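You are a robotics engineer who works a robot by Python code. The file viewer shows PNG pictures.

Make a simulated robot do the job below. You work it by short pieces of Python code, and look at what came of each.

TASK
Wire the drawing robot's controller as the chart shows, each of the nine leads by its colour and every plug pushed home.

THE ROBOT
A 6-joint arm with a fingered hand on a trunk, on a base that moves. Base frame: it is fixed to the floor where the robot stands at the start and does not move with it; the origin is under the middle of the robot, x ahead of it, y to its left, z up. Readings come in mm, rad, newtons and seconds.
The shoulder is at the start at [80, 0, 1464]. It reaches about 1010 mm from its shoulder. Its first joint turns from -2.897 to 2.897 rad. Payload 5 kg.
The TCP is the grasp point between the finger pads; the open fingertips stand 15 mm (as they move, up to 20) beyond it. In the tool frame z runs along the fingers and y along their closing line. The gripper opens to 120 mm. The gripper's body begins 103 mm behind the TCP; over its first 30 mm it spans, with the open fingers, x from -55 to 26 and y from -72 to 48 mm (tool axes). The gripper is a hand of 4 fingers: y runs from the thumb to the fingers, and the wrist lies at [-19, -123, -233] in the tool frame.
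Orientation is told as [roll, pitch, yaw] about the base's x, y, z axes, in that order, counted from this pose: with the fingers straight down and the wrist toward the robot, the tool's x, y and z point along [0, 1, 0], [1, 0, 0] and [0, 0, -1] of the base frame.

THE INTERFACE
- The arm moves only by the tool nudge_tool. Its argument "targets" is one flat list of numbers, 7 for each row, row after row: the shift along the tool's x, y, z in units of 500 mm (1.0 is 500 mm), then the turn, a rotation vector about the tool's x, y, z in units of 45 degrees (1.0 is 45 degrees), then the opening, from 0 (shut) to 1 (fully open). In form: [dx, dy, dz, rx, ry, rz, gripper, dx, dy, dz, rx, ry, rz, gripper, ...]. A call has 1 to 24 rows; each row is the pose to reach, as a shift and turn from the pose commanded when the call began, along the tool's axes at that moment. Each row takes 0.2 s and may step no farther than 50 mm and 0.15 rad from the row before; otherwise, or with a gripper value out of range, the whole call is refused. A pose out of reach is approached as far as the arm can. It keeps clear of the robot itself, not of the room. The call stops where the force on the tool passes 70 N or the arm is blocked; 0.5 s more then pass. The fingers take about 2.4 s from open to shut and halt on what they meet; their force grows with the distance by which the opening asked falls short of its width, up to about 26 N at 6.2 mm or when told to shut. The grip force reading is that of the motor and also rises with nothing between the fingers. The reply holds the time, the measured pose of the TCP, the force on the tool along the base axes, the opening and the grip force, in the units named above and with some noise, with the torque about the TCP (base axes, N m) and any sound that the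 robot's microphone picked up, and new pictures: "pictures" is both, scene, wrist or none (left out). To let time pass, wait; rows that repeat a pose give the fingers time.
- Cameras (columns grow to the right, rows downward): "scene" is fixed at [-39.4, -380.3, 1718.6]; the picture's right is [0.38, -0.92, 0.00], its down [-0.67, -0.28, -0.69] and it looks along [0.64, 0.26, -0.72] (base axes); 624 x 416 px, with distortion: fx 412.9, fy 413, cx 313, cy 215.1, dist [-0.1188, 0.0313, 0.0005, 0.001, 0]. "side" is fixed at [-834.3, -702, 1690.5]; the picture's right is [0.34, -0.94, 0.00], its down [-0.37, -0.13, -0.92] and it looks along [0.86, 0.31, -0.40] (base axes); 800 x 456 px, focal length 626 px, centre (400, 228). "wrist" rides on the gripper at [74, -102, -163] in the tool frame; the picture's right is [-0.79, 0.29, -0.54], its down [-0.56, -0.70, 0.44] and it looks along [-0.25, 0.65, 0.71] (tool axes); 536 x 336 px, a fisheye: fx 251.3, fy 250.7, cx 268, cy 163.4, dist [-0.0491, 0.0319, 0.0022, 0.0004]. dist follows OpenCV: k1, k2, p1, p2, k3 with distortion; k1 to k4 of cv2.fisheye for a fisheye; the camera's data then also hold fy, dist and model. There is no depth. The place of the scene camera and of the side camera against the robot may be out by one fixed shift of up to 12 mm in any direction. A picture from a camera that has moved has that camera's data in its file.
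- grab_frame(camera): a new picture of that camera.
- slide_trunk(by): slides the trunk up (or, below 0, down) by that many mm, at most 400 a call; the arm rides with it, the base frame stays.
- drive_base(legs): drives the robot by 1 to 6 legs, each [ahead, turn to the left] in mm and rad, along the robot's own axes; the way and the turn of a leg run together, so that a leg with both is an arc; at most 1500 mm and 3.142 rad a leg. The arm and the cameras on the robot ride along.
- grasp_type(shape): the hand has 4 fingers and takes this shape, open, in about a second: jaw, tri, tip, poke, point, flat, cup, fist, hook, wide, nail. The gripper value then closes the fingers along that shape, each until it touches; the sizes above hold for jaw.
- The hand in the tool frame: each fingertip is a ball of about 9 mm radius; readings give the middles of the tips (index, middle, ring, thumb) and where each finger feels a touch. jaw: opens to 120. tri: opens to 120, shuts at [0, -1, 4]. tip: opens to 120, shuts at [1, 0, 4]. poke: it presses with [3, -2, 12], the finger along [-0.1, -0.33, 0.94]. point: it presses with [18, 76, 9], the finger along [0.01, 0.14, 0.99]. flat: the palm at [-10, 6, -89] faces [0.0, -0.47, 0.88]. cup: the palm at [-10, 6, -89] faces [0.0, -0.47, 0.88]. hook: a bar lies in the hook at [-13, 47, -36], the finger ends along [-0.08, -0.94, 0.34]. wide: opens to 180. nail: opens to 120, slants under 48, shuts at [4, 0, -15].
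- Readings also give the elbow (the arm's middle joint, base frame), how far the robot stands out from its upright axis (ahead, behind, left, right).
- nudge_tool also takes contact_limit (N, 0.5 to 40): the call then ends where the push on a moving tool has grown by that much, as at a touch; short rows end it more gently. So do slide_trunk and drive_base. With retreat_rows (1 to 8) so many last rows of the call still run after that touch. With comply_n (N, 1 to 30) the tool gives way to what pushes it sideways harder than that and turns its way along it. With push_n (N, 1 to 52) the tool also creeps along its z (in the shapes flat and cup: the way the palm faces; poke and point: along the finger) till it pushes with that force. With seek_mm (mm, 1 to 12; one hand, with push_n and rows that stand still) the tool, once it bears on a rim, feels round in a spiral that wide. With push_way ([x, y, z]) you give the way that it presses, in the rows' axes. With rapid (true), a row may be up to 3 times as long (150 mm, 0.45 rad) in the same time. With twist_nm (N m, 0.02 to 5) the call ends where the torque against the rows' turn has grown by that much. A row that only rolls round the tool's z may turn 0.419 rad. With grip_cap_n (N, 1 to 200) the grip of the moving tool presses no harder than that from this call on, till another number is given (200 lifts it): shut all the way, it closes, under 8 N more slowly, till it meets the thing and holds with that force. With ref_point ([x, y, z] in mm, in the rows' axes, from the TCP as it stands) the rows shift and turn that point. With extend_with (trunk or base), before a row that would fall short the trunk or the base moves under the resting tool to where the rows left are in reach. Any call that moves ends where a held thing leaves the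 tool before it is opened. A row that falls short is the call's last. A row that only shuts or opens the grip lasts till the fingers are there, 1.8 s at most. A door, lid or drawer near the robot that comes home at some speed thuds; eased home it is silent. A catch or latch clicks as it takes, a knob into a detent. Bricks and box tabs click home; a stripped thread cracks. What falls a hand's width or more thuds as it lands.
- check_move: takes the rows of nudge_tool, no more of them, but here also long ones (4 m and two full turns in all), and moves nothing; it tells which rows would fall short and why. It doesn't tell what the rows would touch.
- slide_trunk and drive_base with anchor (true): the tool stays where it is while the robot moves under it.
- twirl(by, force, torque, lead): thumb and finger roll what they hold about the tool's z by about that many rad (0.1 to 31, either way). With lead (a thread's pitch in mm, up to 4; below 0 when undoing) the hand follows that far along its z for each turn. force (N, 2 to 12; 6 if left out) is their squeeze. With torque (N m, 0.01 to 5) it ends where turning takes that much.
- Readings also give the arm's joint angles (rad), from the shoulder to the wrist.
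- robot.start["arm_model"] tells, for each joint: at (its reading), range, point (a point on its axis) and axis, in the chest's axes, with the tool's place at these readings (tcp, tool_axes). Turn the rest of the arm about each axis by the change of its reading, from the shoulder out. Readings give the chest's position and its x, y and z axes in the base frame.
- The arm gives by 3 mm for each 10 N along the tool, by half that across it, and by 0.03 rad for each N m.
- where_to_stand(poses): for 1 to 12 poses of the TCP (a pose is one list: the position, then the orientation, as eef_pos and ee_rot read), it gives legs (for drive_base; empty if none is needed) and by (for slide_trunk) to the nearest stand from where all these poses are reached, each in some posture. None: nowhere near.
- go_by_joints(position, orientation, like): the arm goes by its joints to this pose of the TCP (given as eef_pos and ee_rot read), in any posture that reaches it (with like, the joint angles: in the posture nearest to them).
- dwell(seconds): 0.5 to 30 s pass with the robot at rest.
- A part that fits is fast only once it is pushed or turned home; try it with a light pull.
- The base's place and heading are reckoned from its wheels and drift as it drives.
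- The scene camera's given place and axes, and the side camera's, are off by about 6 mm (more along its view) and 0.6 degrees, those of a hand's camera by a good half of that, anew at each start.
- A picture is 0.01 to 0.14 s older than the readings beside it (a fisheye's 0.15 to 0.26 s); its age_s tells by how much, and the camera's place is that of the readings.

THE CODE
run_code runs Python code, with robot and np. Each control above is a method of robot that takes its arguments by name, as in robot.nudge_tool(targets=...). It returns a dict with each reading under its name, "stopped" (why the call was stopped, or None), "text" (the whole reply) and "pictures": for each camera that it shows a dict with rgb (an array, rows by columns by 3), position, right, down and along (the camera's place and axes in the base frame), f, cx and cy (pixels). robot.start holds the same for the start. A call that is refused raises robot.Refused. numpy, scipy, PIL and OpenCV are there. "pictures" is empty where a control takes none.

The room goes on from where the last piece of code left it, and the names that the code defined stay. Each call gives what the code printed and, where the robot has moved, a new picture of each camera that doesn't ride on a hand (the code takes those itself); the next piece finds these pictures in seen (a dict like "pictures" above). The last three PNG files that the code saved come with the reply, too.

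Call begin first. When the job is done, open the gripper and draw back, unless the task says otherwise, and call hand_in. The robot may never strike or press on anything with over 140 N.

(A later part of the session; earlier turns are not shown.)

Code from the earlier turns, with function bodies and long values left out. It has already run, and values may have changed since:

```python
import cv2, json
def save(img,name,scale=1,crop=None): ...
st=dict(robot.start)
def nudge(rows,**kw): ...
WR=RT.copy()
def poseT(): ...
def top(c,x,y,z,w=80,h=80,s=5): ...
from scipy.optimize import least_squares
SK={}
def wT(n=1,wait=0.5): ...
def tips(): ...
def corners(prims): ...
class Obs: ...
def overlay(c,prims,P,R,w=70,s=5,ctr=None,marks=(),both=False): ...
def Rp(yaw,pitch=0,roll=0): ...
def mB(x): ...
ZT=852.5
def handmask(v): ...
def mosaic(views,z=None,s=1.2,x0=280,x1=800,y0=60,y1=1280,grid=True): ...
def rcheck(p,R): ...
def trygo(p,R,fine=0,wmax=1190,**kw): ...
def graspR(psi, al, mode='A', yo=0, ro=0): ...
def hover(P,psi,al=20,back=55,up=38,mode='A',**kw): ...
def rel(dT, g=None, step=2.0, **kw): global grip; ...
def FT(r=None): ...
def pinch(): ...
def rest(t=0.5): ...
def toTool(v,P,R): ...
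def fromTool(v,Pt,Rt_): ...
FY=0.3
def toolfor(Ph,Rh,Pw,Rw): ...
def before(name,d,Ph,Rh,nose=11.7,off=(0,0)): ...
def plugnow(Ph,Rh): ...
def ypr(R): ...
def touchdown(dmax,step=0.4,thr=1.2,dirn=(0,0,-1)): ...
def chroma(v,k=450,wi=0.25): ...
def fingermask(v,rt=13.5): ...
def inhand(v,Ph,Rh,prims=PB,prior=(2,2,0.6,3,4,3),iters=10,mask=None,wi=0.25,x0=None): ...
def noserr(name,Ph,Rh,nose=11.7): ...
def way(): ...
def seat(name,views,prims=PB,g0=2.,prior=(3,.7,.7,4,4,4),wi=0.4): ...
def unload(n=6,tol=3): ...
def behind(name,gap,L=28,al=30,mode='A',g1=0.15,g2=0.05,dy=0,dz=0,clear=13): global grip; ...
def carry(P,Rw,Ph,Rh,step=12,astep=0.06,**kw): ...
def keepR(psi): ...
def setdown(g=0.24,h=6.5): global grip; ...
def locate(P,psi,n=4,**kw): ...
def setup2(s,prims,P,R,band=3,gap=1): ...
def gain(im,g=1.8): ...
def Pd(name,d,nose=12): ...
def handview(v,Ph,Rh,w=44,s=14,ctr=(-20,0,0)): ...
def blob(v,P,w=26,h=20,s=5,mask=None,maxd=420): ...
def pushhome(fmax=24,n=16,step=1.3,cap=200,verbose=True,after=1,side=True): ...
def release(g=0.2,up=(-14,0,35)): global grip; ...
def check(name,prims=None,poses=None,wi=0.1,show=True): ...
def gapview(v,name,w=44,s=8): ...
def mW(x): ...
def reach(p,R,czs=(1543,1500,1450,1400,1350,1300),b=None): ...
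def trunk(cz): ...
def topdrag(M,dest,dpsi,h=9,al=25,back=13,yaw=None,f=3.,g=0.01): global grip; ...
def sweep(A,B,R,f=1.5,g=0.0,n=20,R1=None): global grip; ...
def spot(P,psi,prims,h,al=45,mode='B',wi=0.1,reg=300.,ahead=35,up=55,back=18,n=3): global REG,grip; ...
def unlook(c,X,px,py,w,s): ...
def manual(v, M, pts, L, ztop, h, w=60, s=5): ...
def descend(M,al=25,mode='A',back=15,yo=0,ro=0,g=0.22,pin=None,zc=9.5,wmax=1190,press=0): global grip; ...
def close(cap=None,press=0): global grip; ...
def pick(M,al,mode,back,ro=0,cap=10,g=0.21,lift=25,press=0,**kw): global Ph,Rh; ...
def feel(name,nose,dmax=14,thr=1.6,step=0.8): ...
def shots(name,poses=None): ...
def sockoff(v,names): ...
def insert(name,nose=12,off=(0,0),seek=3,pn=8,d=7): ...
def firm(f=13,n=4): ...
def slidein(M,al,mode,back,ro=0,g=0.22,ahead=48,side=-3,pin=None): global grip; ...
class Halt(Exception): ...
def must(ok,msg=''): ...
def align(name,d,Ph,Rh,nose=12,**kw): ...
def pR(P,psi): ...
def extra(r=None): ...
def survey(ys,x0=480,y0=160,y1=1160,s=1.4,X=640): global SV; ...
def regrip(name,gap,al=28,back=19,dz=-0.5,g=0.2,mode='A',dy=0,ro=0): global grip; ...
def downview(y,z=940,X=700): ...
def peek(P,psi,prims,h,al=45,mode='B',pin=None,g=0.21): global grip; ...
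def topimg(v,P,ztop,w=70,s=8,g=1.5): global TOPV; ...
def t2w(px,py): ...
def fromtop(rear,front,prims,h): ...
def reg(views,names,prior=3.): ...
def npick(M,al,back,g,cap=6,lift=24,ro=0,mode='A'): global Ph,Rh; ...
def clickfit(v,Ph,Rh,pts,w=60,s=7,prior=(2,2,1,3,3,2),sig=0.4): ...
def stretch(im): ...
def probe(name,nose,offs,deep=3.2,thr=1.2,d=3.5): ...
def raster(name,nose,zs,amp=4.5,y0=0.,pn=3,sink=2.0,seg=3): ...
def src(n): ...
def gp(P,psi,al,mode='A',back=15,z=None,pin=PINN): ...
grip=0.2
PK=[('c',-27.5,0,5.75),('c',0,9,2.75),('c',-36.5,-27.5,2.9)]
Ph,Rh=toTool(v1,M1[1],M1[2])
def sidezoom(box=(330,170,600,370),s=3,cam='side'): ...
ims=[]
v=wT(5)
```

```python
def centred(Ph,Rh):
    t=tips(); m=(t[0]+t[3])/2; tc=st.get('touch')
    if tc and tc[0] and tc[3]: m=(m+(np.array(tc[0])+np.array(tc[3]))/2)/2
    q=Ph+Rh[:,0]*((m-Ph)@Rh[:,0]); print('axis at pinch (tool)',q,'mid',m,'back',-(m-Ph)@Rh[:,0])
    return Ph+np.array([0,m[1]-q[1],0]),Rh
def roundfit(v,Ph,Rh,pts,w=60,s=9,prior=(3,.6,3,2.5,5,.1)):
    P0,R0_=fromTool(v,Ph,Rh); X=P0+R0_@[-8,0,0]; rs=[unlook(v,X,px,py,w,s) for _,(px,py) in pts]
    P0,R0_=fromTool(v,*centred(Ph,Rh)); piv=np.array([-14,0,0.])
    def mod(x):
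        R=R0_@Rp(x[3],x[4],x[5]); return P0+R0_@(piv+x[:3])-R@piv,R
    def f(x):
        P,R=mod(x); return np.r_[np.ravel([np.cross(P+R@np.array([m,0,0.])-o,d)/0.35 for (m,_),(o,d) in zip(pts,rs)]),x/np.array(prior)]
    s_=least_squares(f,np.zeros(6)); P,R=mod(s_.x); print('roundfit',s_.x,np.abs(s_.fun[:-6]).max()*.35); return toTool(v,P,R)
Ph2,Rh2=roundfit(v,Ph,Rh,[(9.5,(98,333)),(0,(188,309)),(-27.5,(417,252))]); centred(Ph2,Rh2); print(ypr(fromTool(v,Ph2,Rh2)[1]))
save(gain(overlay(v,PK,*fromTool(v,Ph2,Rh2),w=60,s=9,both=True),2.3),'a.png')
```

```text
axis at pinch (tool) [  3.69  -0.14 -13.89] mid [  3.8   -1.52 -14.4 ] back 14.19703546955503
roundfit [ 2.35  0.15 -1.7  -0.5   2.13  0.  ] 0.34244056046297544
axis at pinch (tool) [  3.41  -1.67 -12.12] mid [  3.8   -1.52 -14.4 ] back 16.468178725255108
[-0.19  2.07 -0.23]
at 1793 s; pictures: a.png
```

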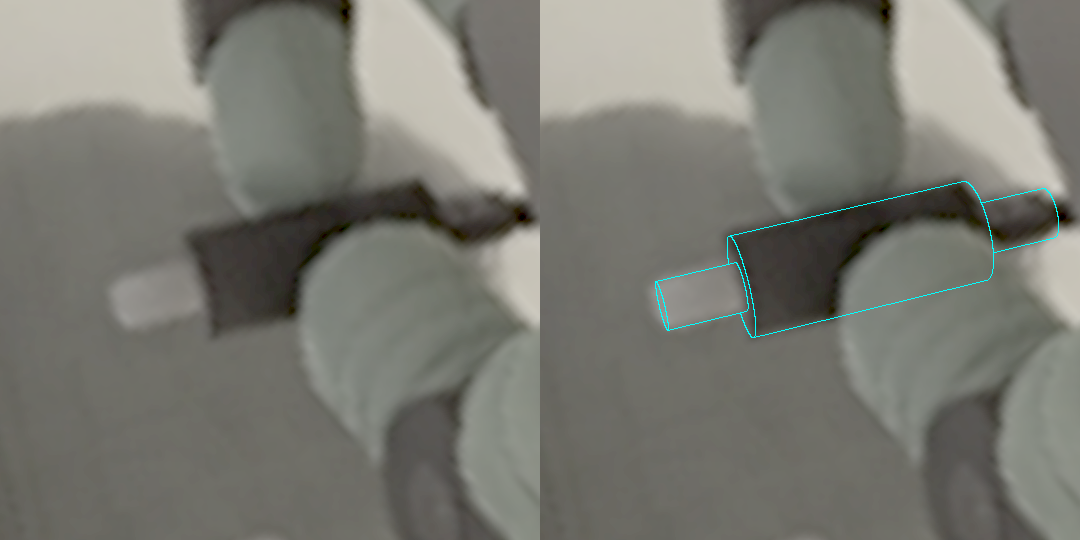

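```python
nudge([[0]*6+[0.]]*3,grip_cap_n=10); rest(); print(st['finger_gap'],st['gripper_force'],st.get('touch'))
tipn=Ph2+Rh2@[10,0,0]; Ph=tipn-Rh@[10,0,0]
print('aligned',align('X8',6,Ph,Rh,10,off=(0,0.7),n=3,tol=0.5)); rest(); print(FT(),st.get('touch'))
v=wT(4); save(gain(overlay(v,PK,*fromTool(v,Ph,Rh),w=60,s=8,both=True,marks=[SK['X8']]),2.0),'a.png'); save(gain(v['rgb'],1.3),'b.png',scale=2); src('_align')
```

```text
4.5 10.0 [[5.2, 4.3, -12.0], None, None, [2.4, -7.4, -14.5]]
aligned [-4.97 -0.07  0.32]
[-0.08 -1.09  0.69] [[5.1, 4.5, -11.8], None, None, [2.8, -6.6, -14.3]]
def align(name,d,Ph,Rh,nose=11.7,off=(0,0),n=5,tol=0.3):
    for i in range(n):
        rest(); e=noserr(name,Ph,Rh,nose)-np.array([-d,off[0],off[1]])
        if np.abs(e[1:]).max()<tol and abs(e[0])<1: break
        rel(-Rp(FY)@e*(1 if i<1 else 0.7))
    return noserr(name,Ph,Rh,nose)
at 1799 s; pictures: scene, side, a.png, b.png
```

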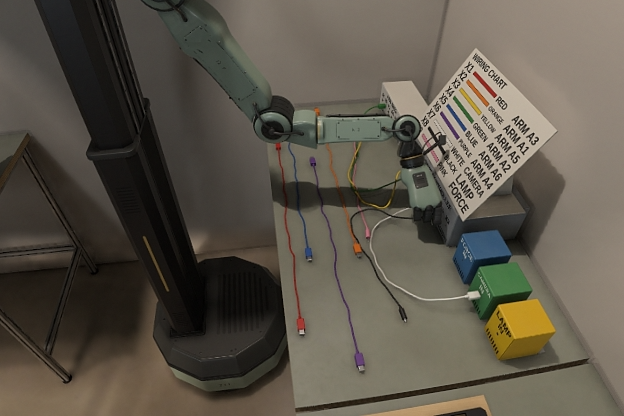

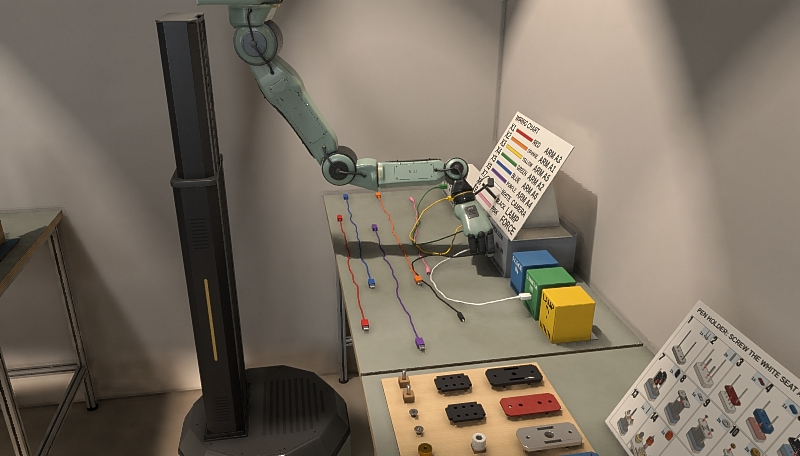

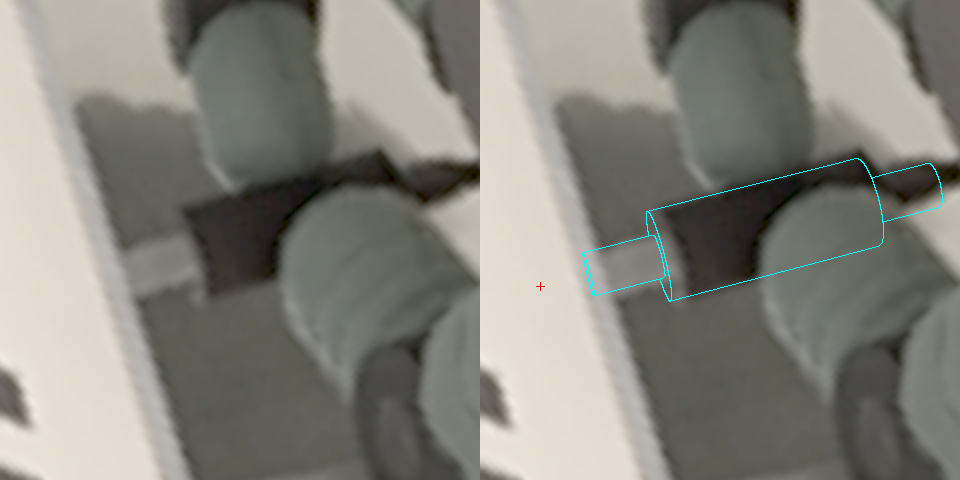

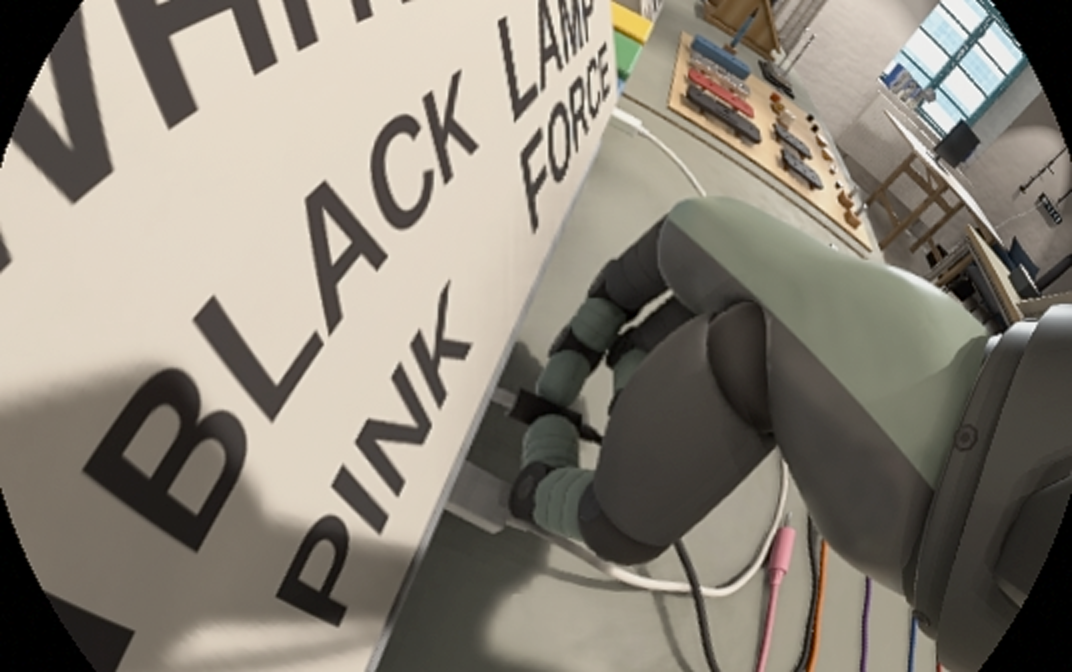

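```python
rel([-10,0,0]); 
must(carry(Pd('X8',16,10),Rp(FY,0,20),Ph,Rh,contact_limit=4)); rest(); print(FT())
print('aligned',align('X8',9,Ph,Rh,10,off=(0,0.7),n=3,tol=0.5)); rest(); print(FT(),st.get('touch'))
v=wT(4); save(gain(overlay(v,PK,*fromTool(v,Ph,Rh),w=60,s=9,both=True,marks=[SK['X8']]),2.0),'a.png'); save(gain(v['rgb'],1.3),'b.png',scale=2)
```

```text
[ 0.11 -0.35 -0.28]
aligned [-9.11  0.11 -0.04]
[-0.12  0.21 -0.08] [[4.2, 4.8, -11.9], None, None, [2.4, -6.9, -13.8]]
at 1808 s; pictures: scene, side, a.png, b.png
```

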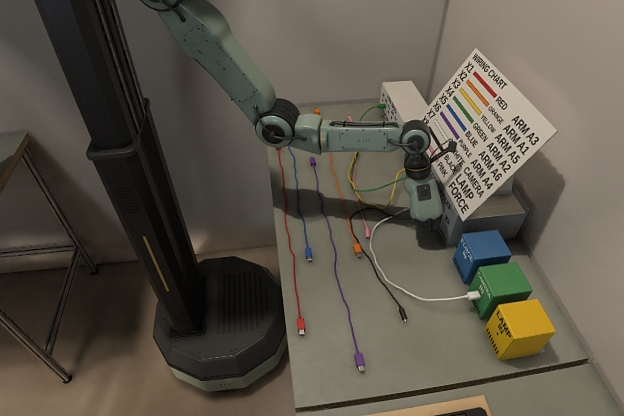

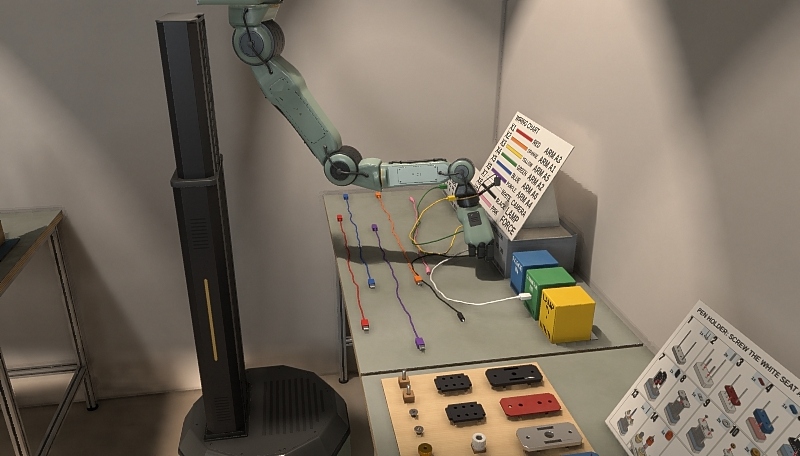

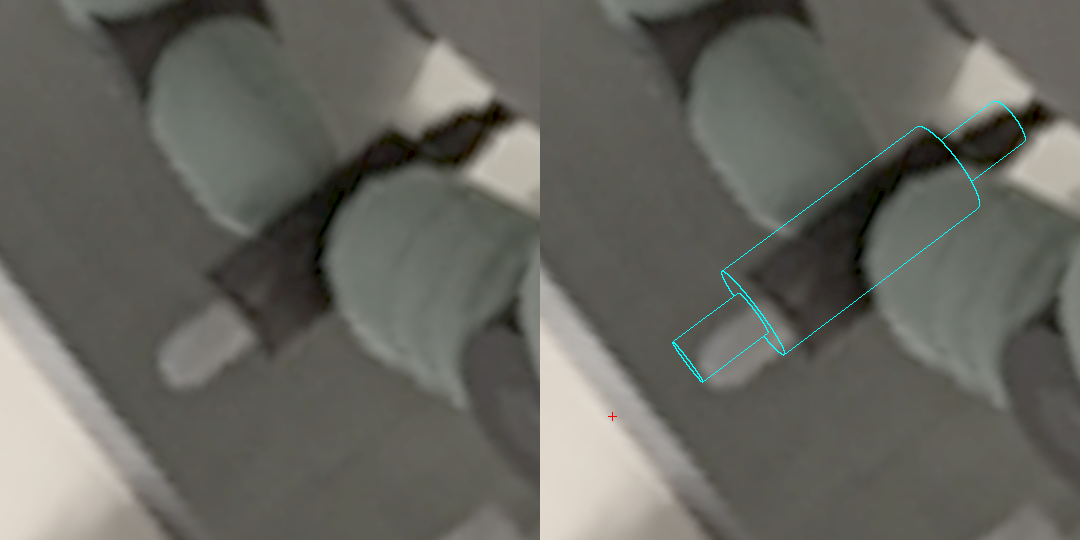

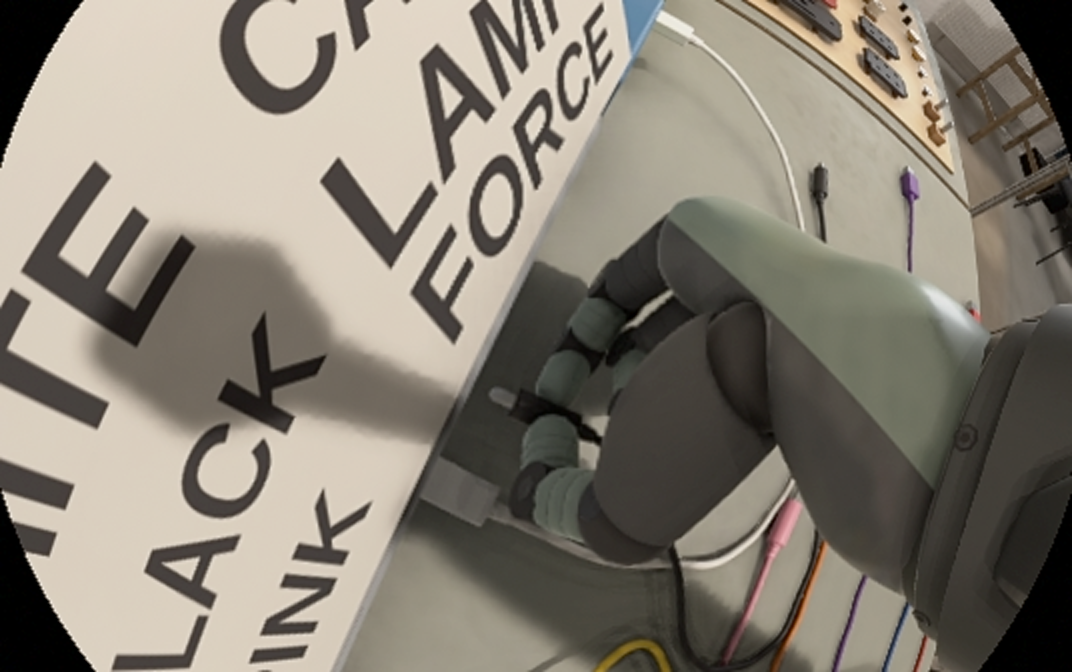

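```python
Ph2,Rh2=roundfit(v,Ph,Rh,[(10,(166,378)),(0,(241,317)),(-27.5,(422,168))]); centred(Ph2,Rh2); print(ypr(fromTool(v,Ph2,Rh2)[1]))
tipn=Ph2+Rh2@[10,0,0]; Ph=tipn-Rh@[10,0,0]; print(noserr('X8',Ph,Rh,10))
print('aligned',align('X8',5,Ph,Rh,10,off=(0,0.7),n=3,tol=0.5))
r=rel([14,0,0],step=0.7,contact_limit=2.5); rest(); print('touch',bool(r['stopped']),noserr('X8',Ph,Rh,10),FT(),np.array(st['torque'])@WR,st.get('touch'))
v=wT(3); save(gain(v['rgb'],1.5),'b.png',scale=2)
```

```text
axis at pinch (tool) [  4.06  -1.45 -12.99] mid [  4.33  -1.42 -14.25] back 15.991910285477163
roundfit [-2.11  0.26 -2.89  1.65 -1.85  0.  ] 0.4514543976959118
axis at pinch (tool) [  3.32  -1.64 -10.19] mid [  4.33  -1.42 -14.25] back 14.028957766944547
[ 2.31 -1.15 19.82]
[-11.23   2.23  -3.18]
aligned [-5.76 -0.31  0.72]
touch True [-0.17  0.32  1.75] [-2.04  0.58 -0.26] [-0.01 -0.03  0.02] [[5.2, 3.6, -12.0], None, None, [2.8, -6.8, -13.0]]
at 1813 s; pictures: scene, side, b.png
```

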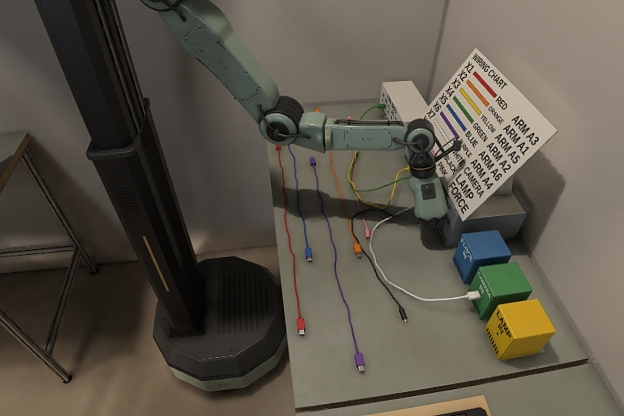

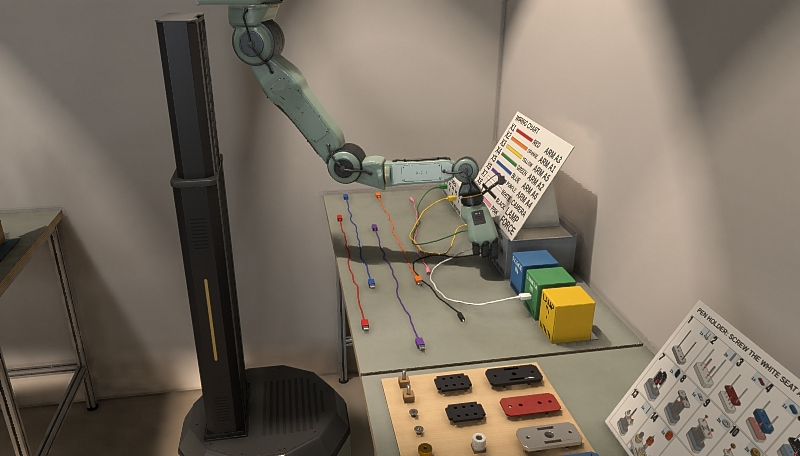

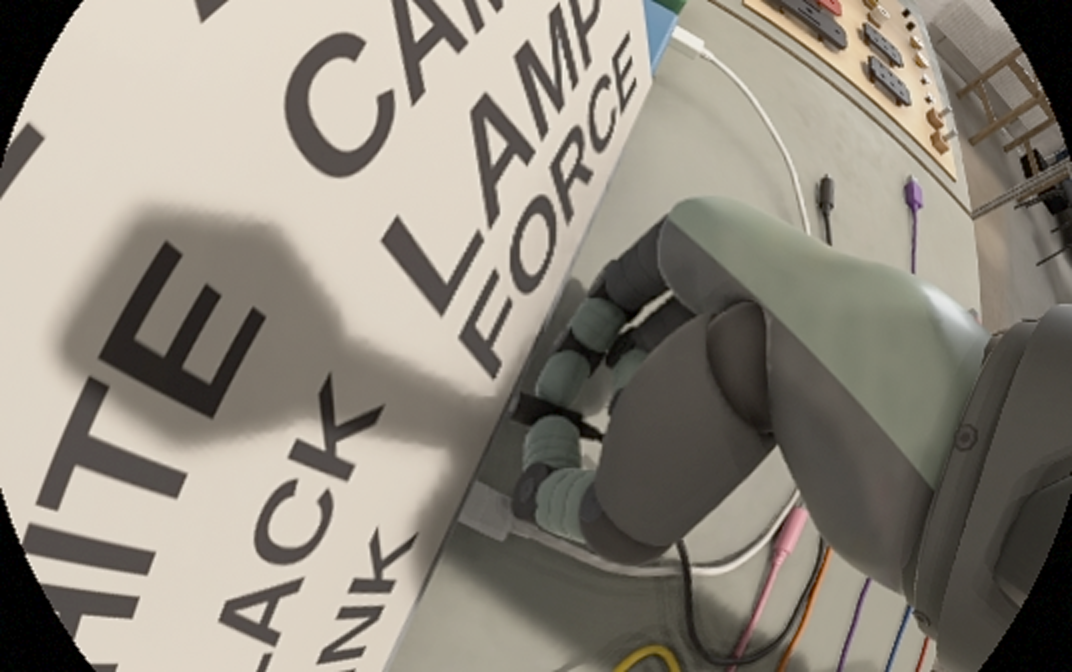

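```python
ok=raster('X8',10,zs=np.arange(1.5,-3.6,-0.9),amp=2.5,pn=2.5,sink=2.0,seg=2); rest(); print(ok,noserr('X8',Ph,Rh,10),FT(),st['finger_gap'],st.get('touch'))
v=wT(3); save(gain(v['rgb'],1.5),'b.png',scale=2)
```

```text
(-0.0 -0.0 1.8|0.3 -0.5) (-0.4 2.8 1.2|-0.1 0.7) 
(-0.5 1.3 0.2|1.3 0.2) (-1.3 -4.5 0.7|1.4 -0.3) 
(-1.3 0.3 -0.7|-0.5 0.4) (-0.9 1.5 0.1|0.1 0.2) 
(-1.4 2.0 -0.7|0.2 0.1) (-0.6 -3.4 -1.7|2.5 -0.5) 
(-0.2 -1.4 -1.9|0.1 -0.7) (0.4 3.3 -2.1|-2.7 -0.6) 
(-0.0 1.2 -3.3|-0.9 0.3) (2.2 -1.9 -2.9|1.5 -0.3) SINK
True [ 2.22 -2.07 -3.05] [-1.18  1.69 -0.04] 4.0 [[3.1, 4.4, -10.0], None, None, [4.8, -7.6, -11.2]]
at 1829 s; pictures: scene, side, b.png
```

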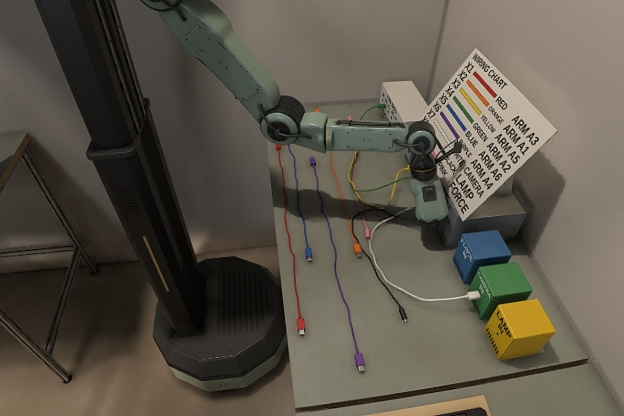

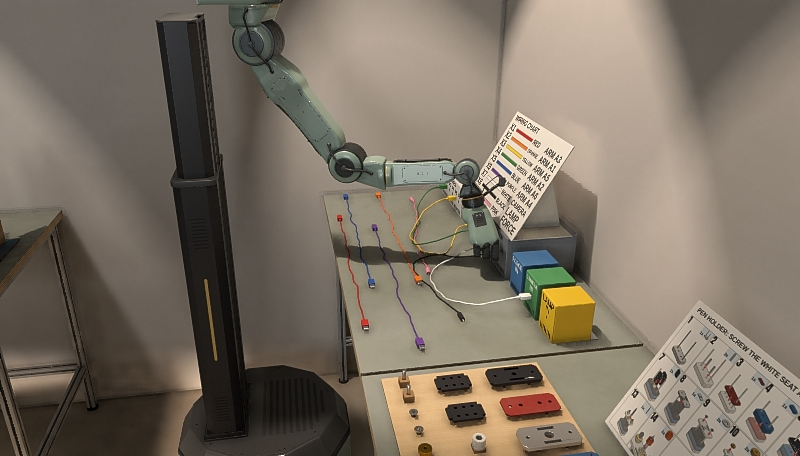

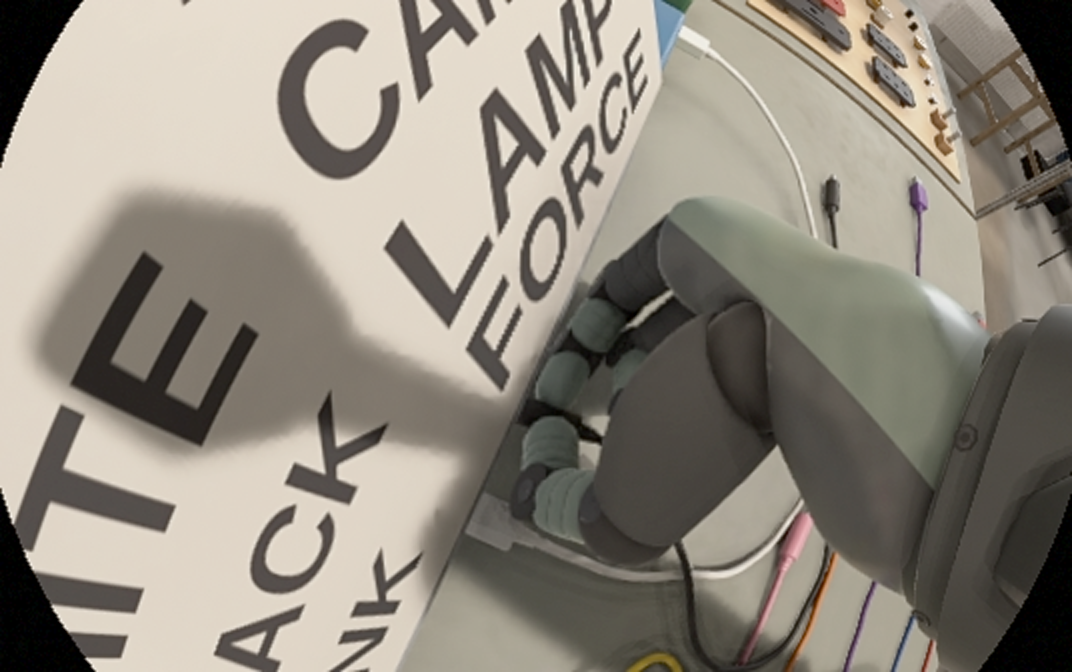

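```python
rel([0,1.2,0]); rest(); print(noserr('X8',Ph,Rh,10),FT())
for pn in (4,6):
    r=nudge([[0]*6+[grip]]*10,push_n=pn,push_way=way()); rest(); print(noserr('X8',Ph,Rh,10),FT(),np.array(st['torque'])@WR,st['finger_gap'],st['gripper_force'],st.get('touch'),extra())
v=wT(3); save(gain(overlay(v,PK,*fromTool(v,Ph,Rh),w=60,s=9,both=True,marks=[SK['X8']]),2.0),'a.png')
```

```text
[ 2.   -1.3  -3.25] [-0.59  0.38  0.09]
[ 2.07 -1.57 -3.85] [-3.43  0.38  0.27] [-0.   -0.02  0.01] 4.0 10.2 [[4.1, 3.9, -11.3], None, None, [4.7, -7.4, -10.9]] []
[ 2.46 -0.52 -2.95] [-5.71 -0.09 -0.13] [-0.01 -0.03 -0.02] 4.0 9.5 [[4.1, 3.7, -11.3], None, None, [3.9, -8.5, -10.5]] []
at 1835 s; pictures: scene, side, a.png
```

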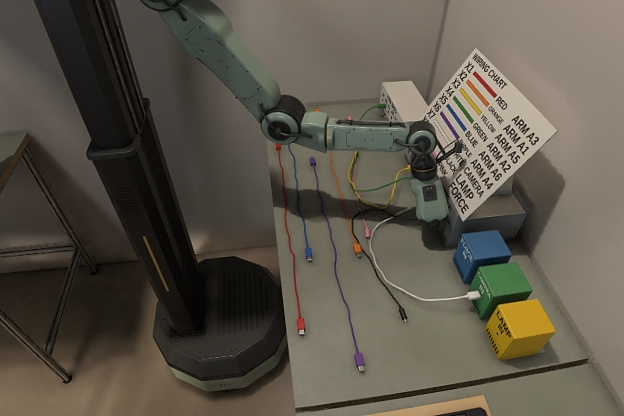

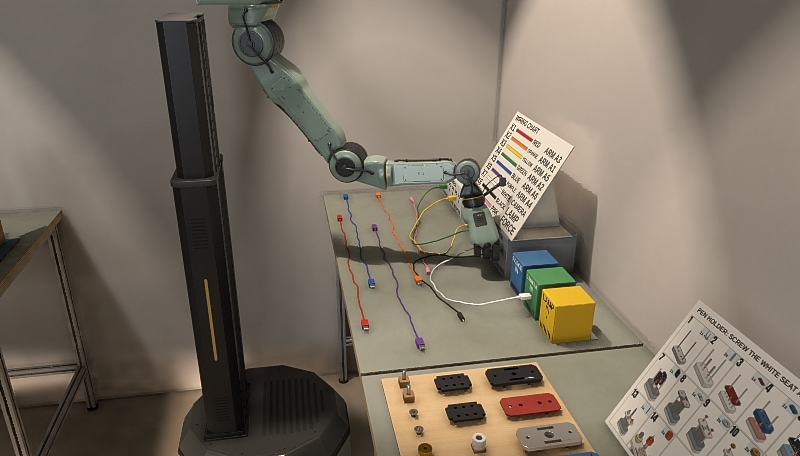

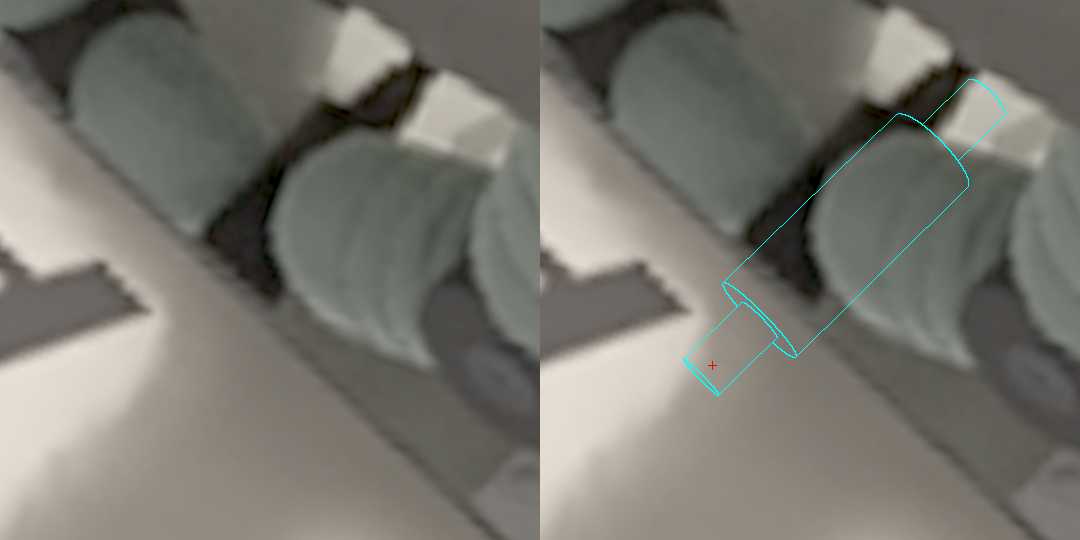

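```python
def wig(name,nose,ds,pn=3):
    for d in ds:
        dt=poseT()[1].T@np.array([0,d[0],d[1]]); n=4
        nudge([list(dt*min(j,n)/n/500)+[0,0,0,grip] for j in range(1,n+3)],push_n=pn,push_way=way()); rest(); print(d,noserr(name,Ph,Rh,nose),FT(),st['finger_gap'])
wig('X8',10,[(0,1.2),(0,1.2),(0,1.2),(0,-1.2),(1.5,0),(1.5,0),(-1.5,0),(-1.5,0),(-1.5,0),(1.5,0)],pn=4)
v=wT(3); save(gain(overlay(v,PK,*fromTool(v,Ph,Rh),w=60,s=9,both=True,marks=[SK['X8']]),2.0),'a.png')
```

```text
(0, 1.2) [ 3.28 -0.55 -1.  ] [-2.75  0.3  -0.45] 3.8
(0, 1.2) [ 3.28 -2.14 -0.75] [-3.42  0.38 -0.36] 3.6
(0, 1.2) [ 3.4  -1.75  0.85] [-4.66  0.77  0.22] 3.6
(0, -1.2) [ 3.43 -1.32  0.55] [-3.47 -0.3   0.25] 3.6
(1.5, 0) [ 4.39 -0.07 -0.7 ] [-3.61 -1.08 -0.01] 3.7
(1.5, 0) [ 4.26  0.28 -0.65] [-3.23 -1.32 -0.43] 4.1
(-1.5, 0) [ 4.44  0.02 -1.  ] [-3.31 -0.85  0.05] 4.1
(-1.5, 0) [ 4.42 -0.98 -0.9 ] [-3.47  0.84  0.24] 3.7
(-1.5, 0) [ 4.51 -2.2  -0.4 ] [-4.95  1.52  0.48] 4.1
(1.5, 0) [ 4.49 -1.84 -0.5 ] [-4.71  0.07  0.28] 4.1
at 1855 s; pictures: scene, side, a.png
```

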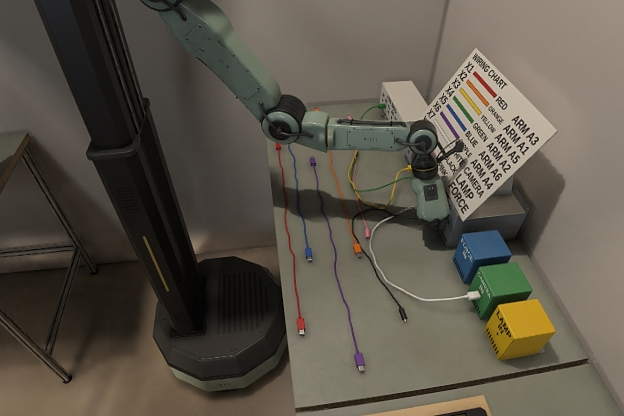

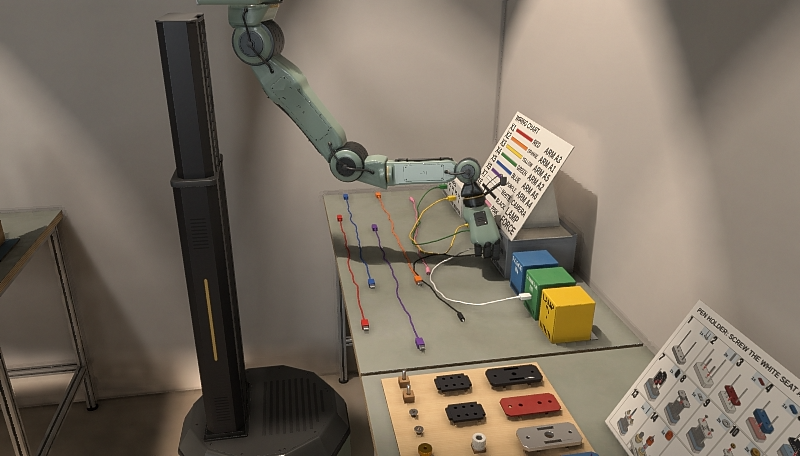

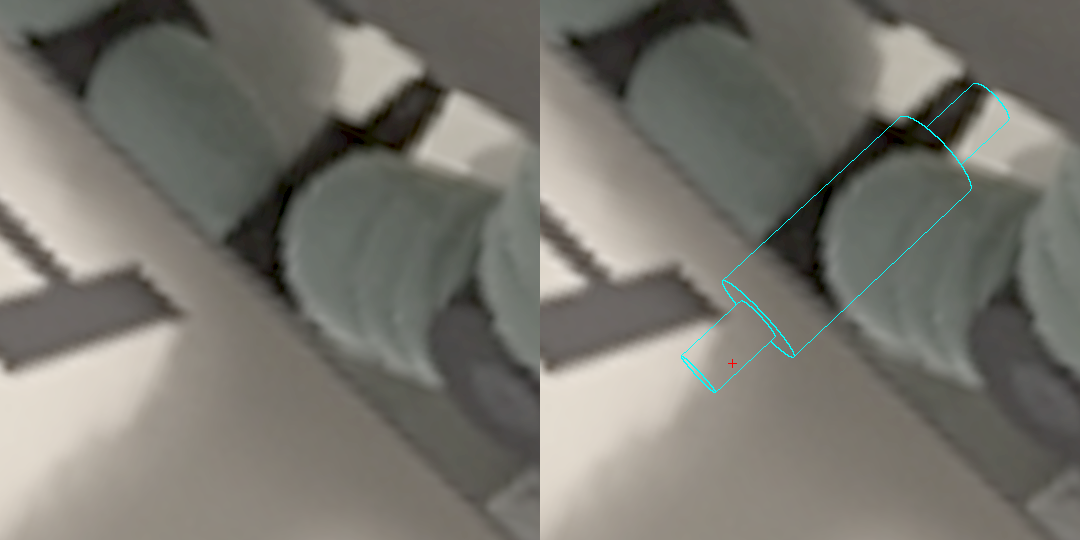

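```python
for i in range(7):
    rel([-1.5,0,0],step=1); rest(); print(noserr('X8',Ph,Rh,10),FT())
    if FT()[0]>1.5: break
else:
    rel([-14,0,0],step=3)
v=wT(4); print(st.get('touch'),st['finger_gap']); save(gain(overlay(v,PK,*fromTool(v,Ph,Rh),w=60,s=9,both=True,marks=[SK['X8']]),2.0),'a.png'); save(gain(v['rgb'],1.5),'b.png',scale=2)
```

```text
[ 4.36 -1.88 -0.1 ] [-3.04  0.48 -0.27]
[ 5.15 -2.11 -0.5 ] [1.22 0.13 0.2 ]
[ 2.79 -1.34 -1.33] [ 2.67  0.66 -0.31]
[[2.4, 4.3, -9.6], None, None, [1.9, -8.6, -12.2]] 4.1
at 1859 s; pictures: scene, side, a.png, b.png
```

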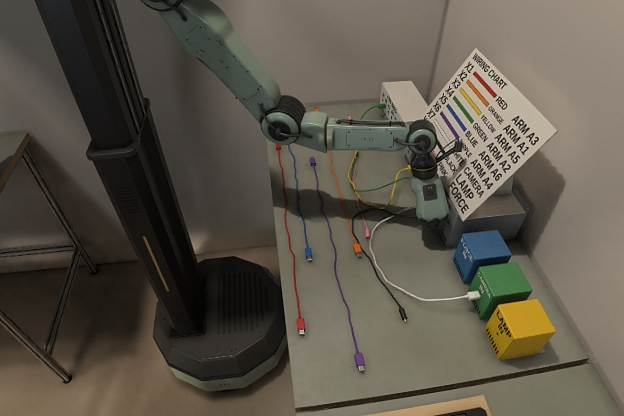

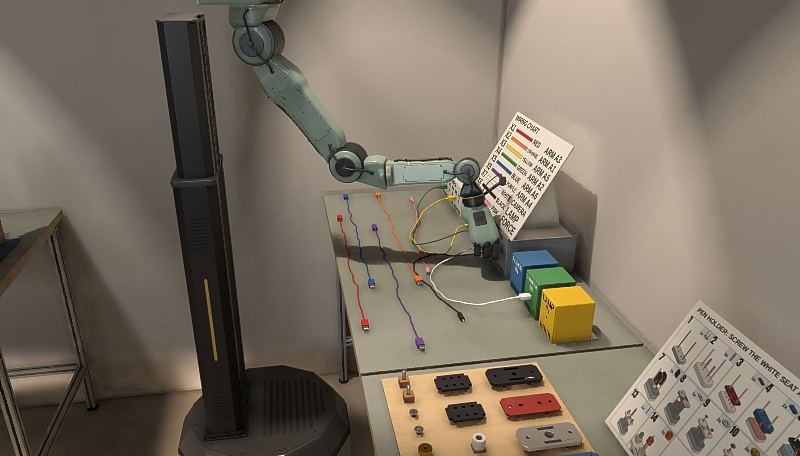

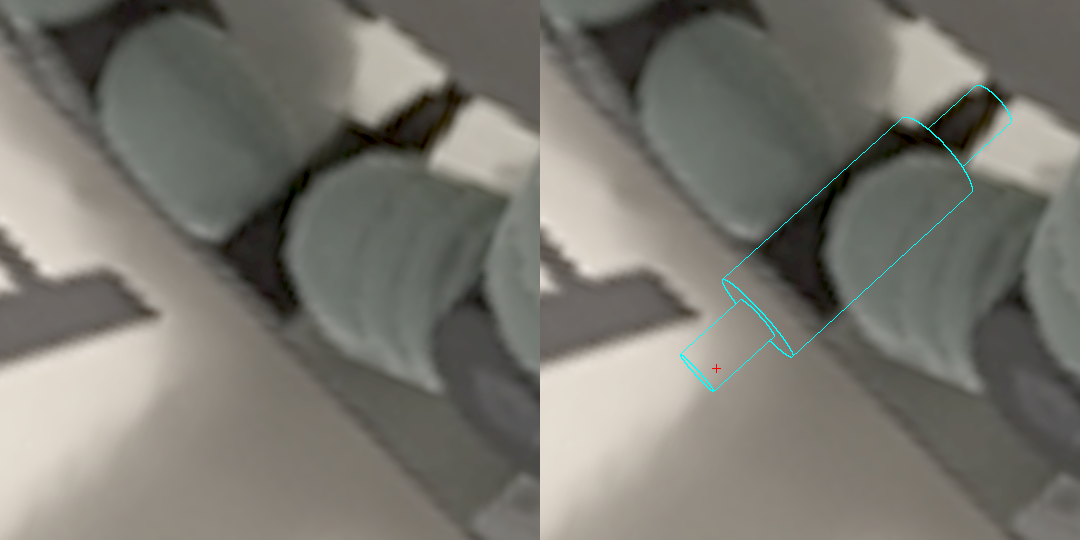

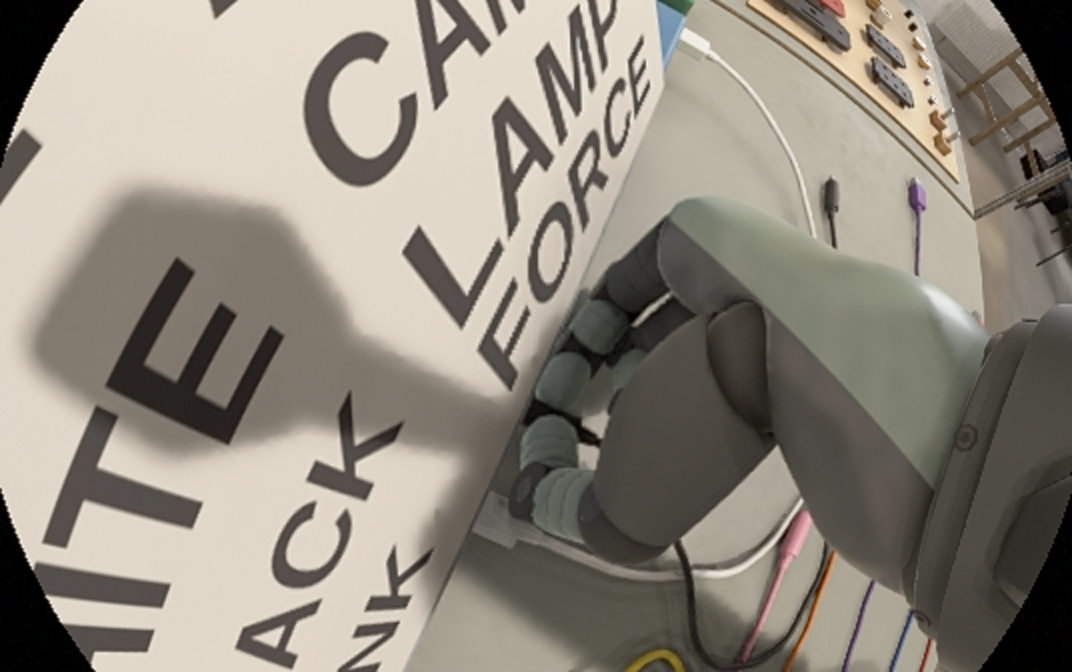

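```python
rel([2,0,0],step=1); rest(); print(FT())
nudge([[0]*6+[0.]]*3,grip_cap_n=18); rest(); print(st['finger_gap'],st['gripper_force'],st.get('touch'),FT())
ok=pushhome(fmax=17,n=12,step=1.1,cap=None); print(ok,noserr('X8',Ph,Rh,10),np.array(st['torque'])@WR,st.get('touch'))
v=wT(3); save(gain(overlay(v,PK,*fromTool(v,Ph,Rh),w=60,s=9,both=True,marks=[SK['X8']]),2.0),'a.png')
```

```text
[-1.12 -0.59 -0.45]
3.7 17.6 [[2.2, 3.9, -9.2], None, None, [5.0, -8.6, -10.2]] [-2.45  0.35 -1.05]
[0.06 0.89 0.2 ] [-2.88  0.36 -0.54] 3.5 18.0 []
[ 1.16 -0.79  0.  ] [-4.35  0.45 -0.41] 3.4 18.0 []
[3.65 0.3  0.1 ] [-6.3   0.84  0.54] 3.4 18.2 []
[ 2.79  0.22 -0.4 ] [-8.08  0.55  0.83] 3.4 18.2 []
[ 3.24  0.19 -0.7 ] [-9.56  0.43  1.63] 3.4 17.7 []
[ 3.53  0.49 -0.8 ] [-11.     0.18   1.54] 3.5 17.9 []
[ 4.55 -0.34 -0.2 ] [-11.49   0.48   0.83] 3.5 18.0 []
[ 6.15 -0.58 -0.9 ] [-10.57  -0.66  -0.26] 1.9 17.7 []
[ 6.18 -0.72 -1.  ] [-11.42   0.16  -0.5 ] 1.9 17.6 []
[ 6.46  0.16 -1.1 ] [-14.12   0.81   0.5 ] 2.2 17.8 []
[ 6.43  0.3  -1.1 ] [-14.61  -1.22   0.38] 2.2 18.0 []
[ 6.6  0.2 -1.1] [-16.46   0.64   0.6 ] 2.2 18.1 []
False [ 9.36 -0.85 -1.6 ] [-0.02 -0.13 -0.11] [[7.6, 4.1, -7.5], None, None, [2.5, -7.7, -9.0]]
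at 1876 s; pictures: scene, side, a.png
```

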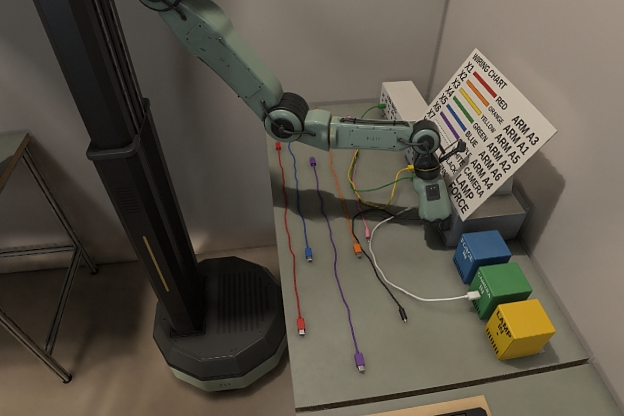

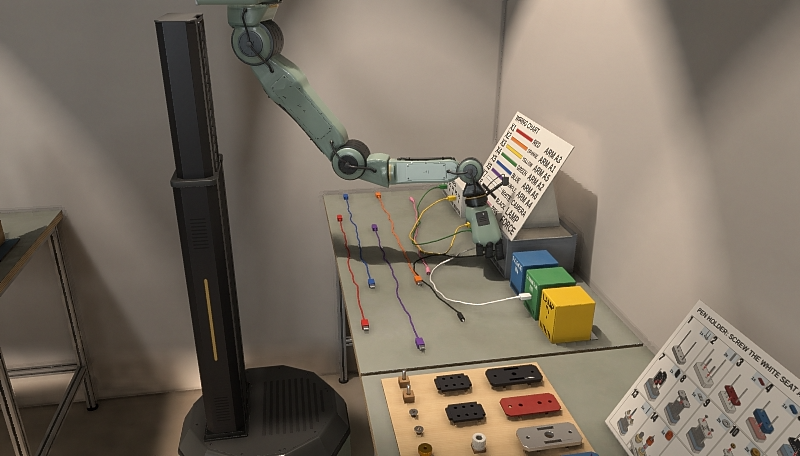

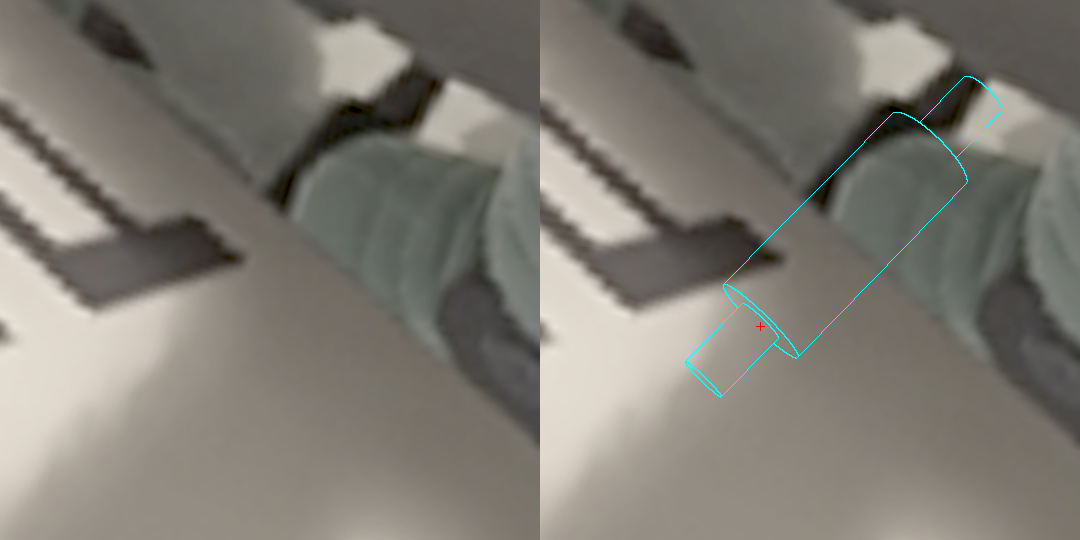

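```python
for i in range(5):
    if FT()[0]>-3: break
    rel([-1.3,0,0],step=1); rest()
print(FT()); grip=0.13; nudge([[0]*6+[grip]]*2); rest(); print(FT(),st['finger_gap'],st.get('touch'))
G=pinch(); p,R=poseT(); pin=R.T@(G-p); print(G,pin); G=G+[-4,0,0]
for al in (19,27):
    R=graspR(FY,al,'A',0,21); must(trygo(G-R@pin,R,astep=0.03,contact_limit=5)); rest(); print(al,pinch(),FT(),st.get('touch'))
v=wT(4); save(gain(v['rgb'],1.3),'b.png',scale=2); save(gain(top(v,SK['X8'][0]-15,SK['X8'][1]+15,901,90,70,9),1.9),'a.png')
```

```text
[-3.21 -1.21 -1.76]
[0.01 0.28 0.12] 17.3 None
[749.34 519.17 905.3 ] [  3.45   0.15 -15.3 ]
19 [745.12 518.06 906.21] [-0.11 -0.33  0.26] None
27 [746.02 519.1  903.52] [-0.15  0.17 -0.12] None
at 1888 s; pictures: scene, side, b.png, a.png
```

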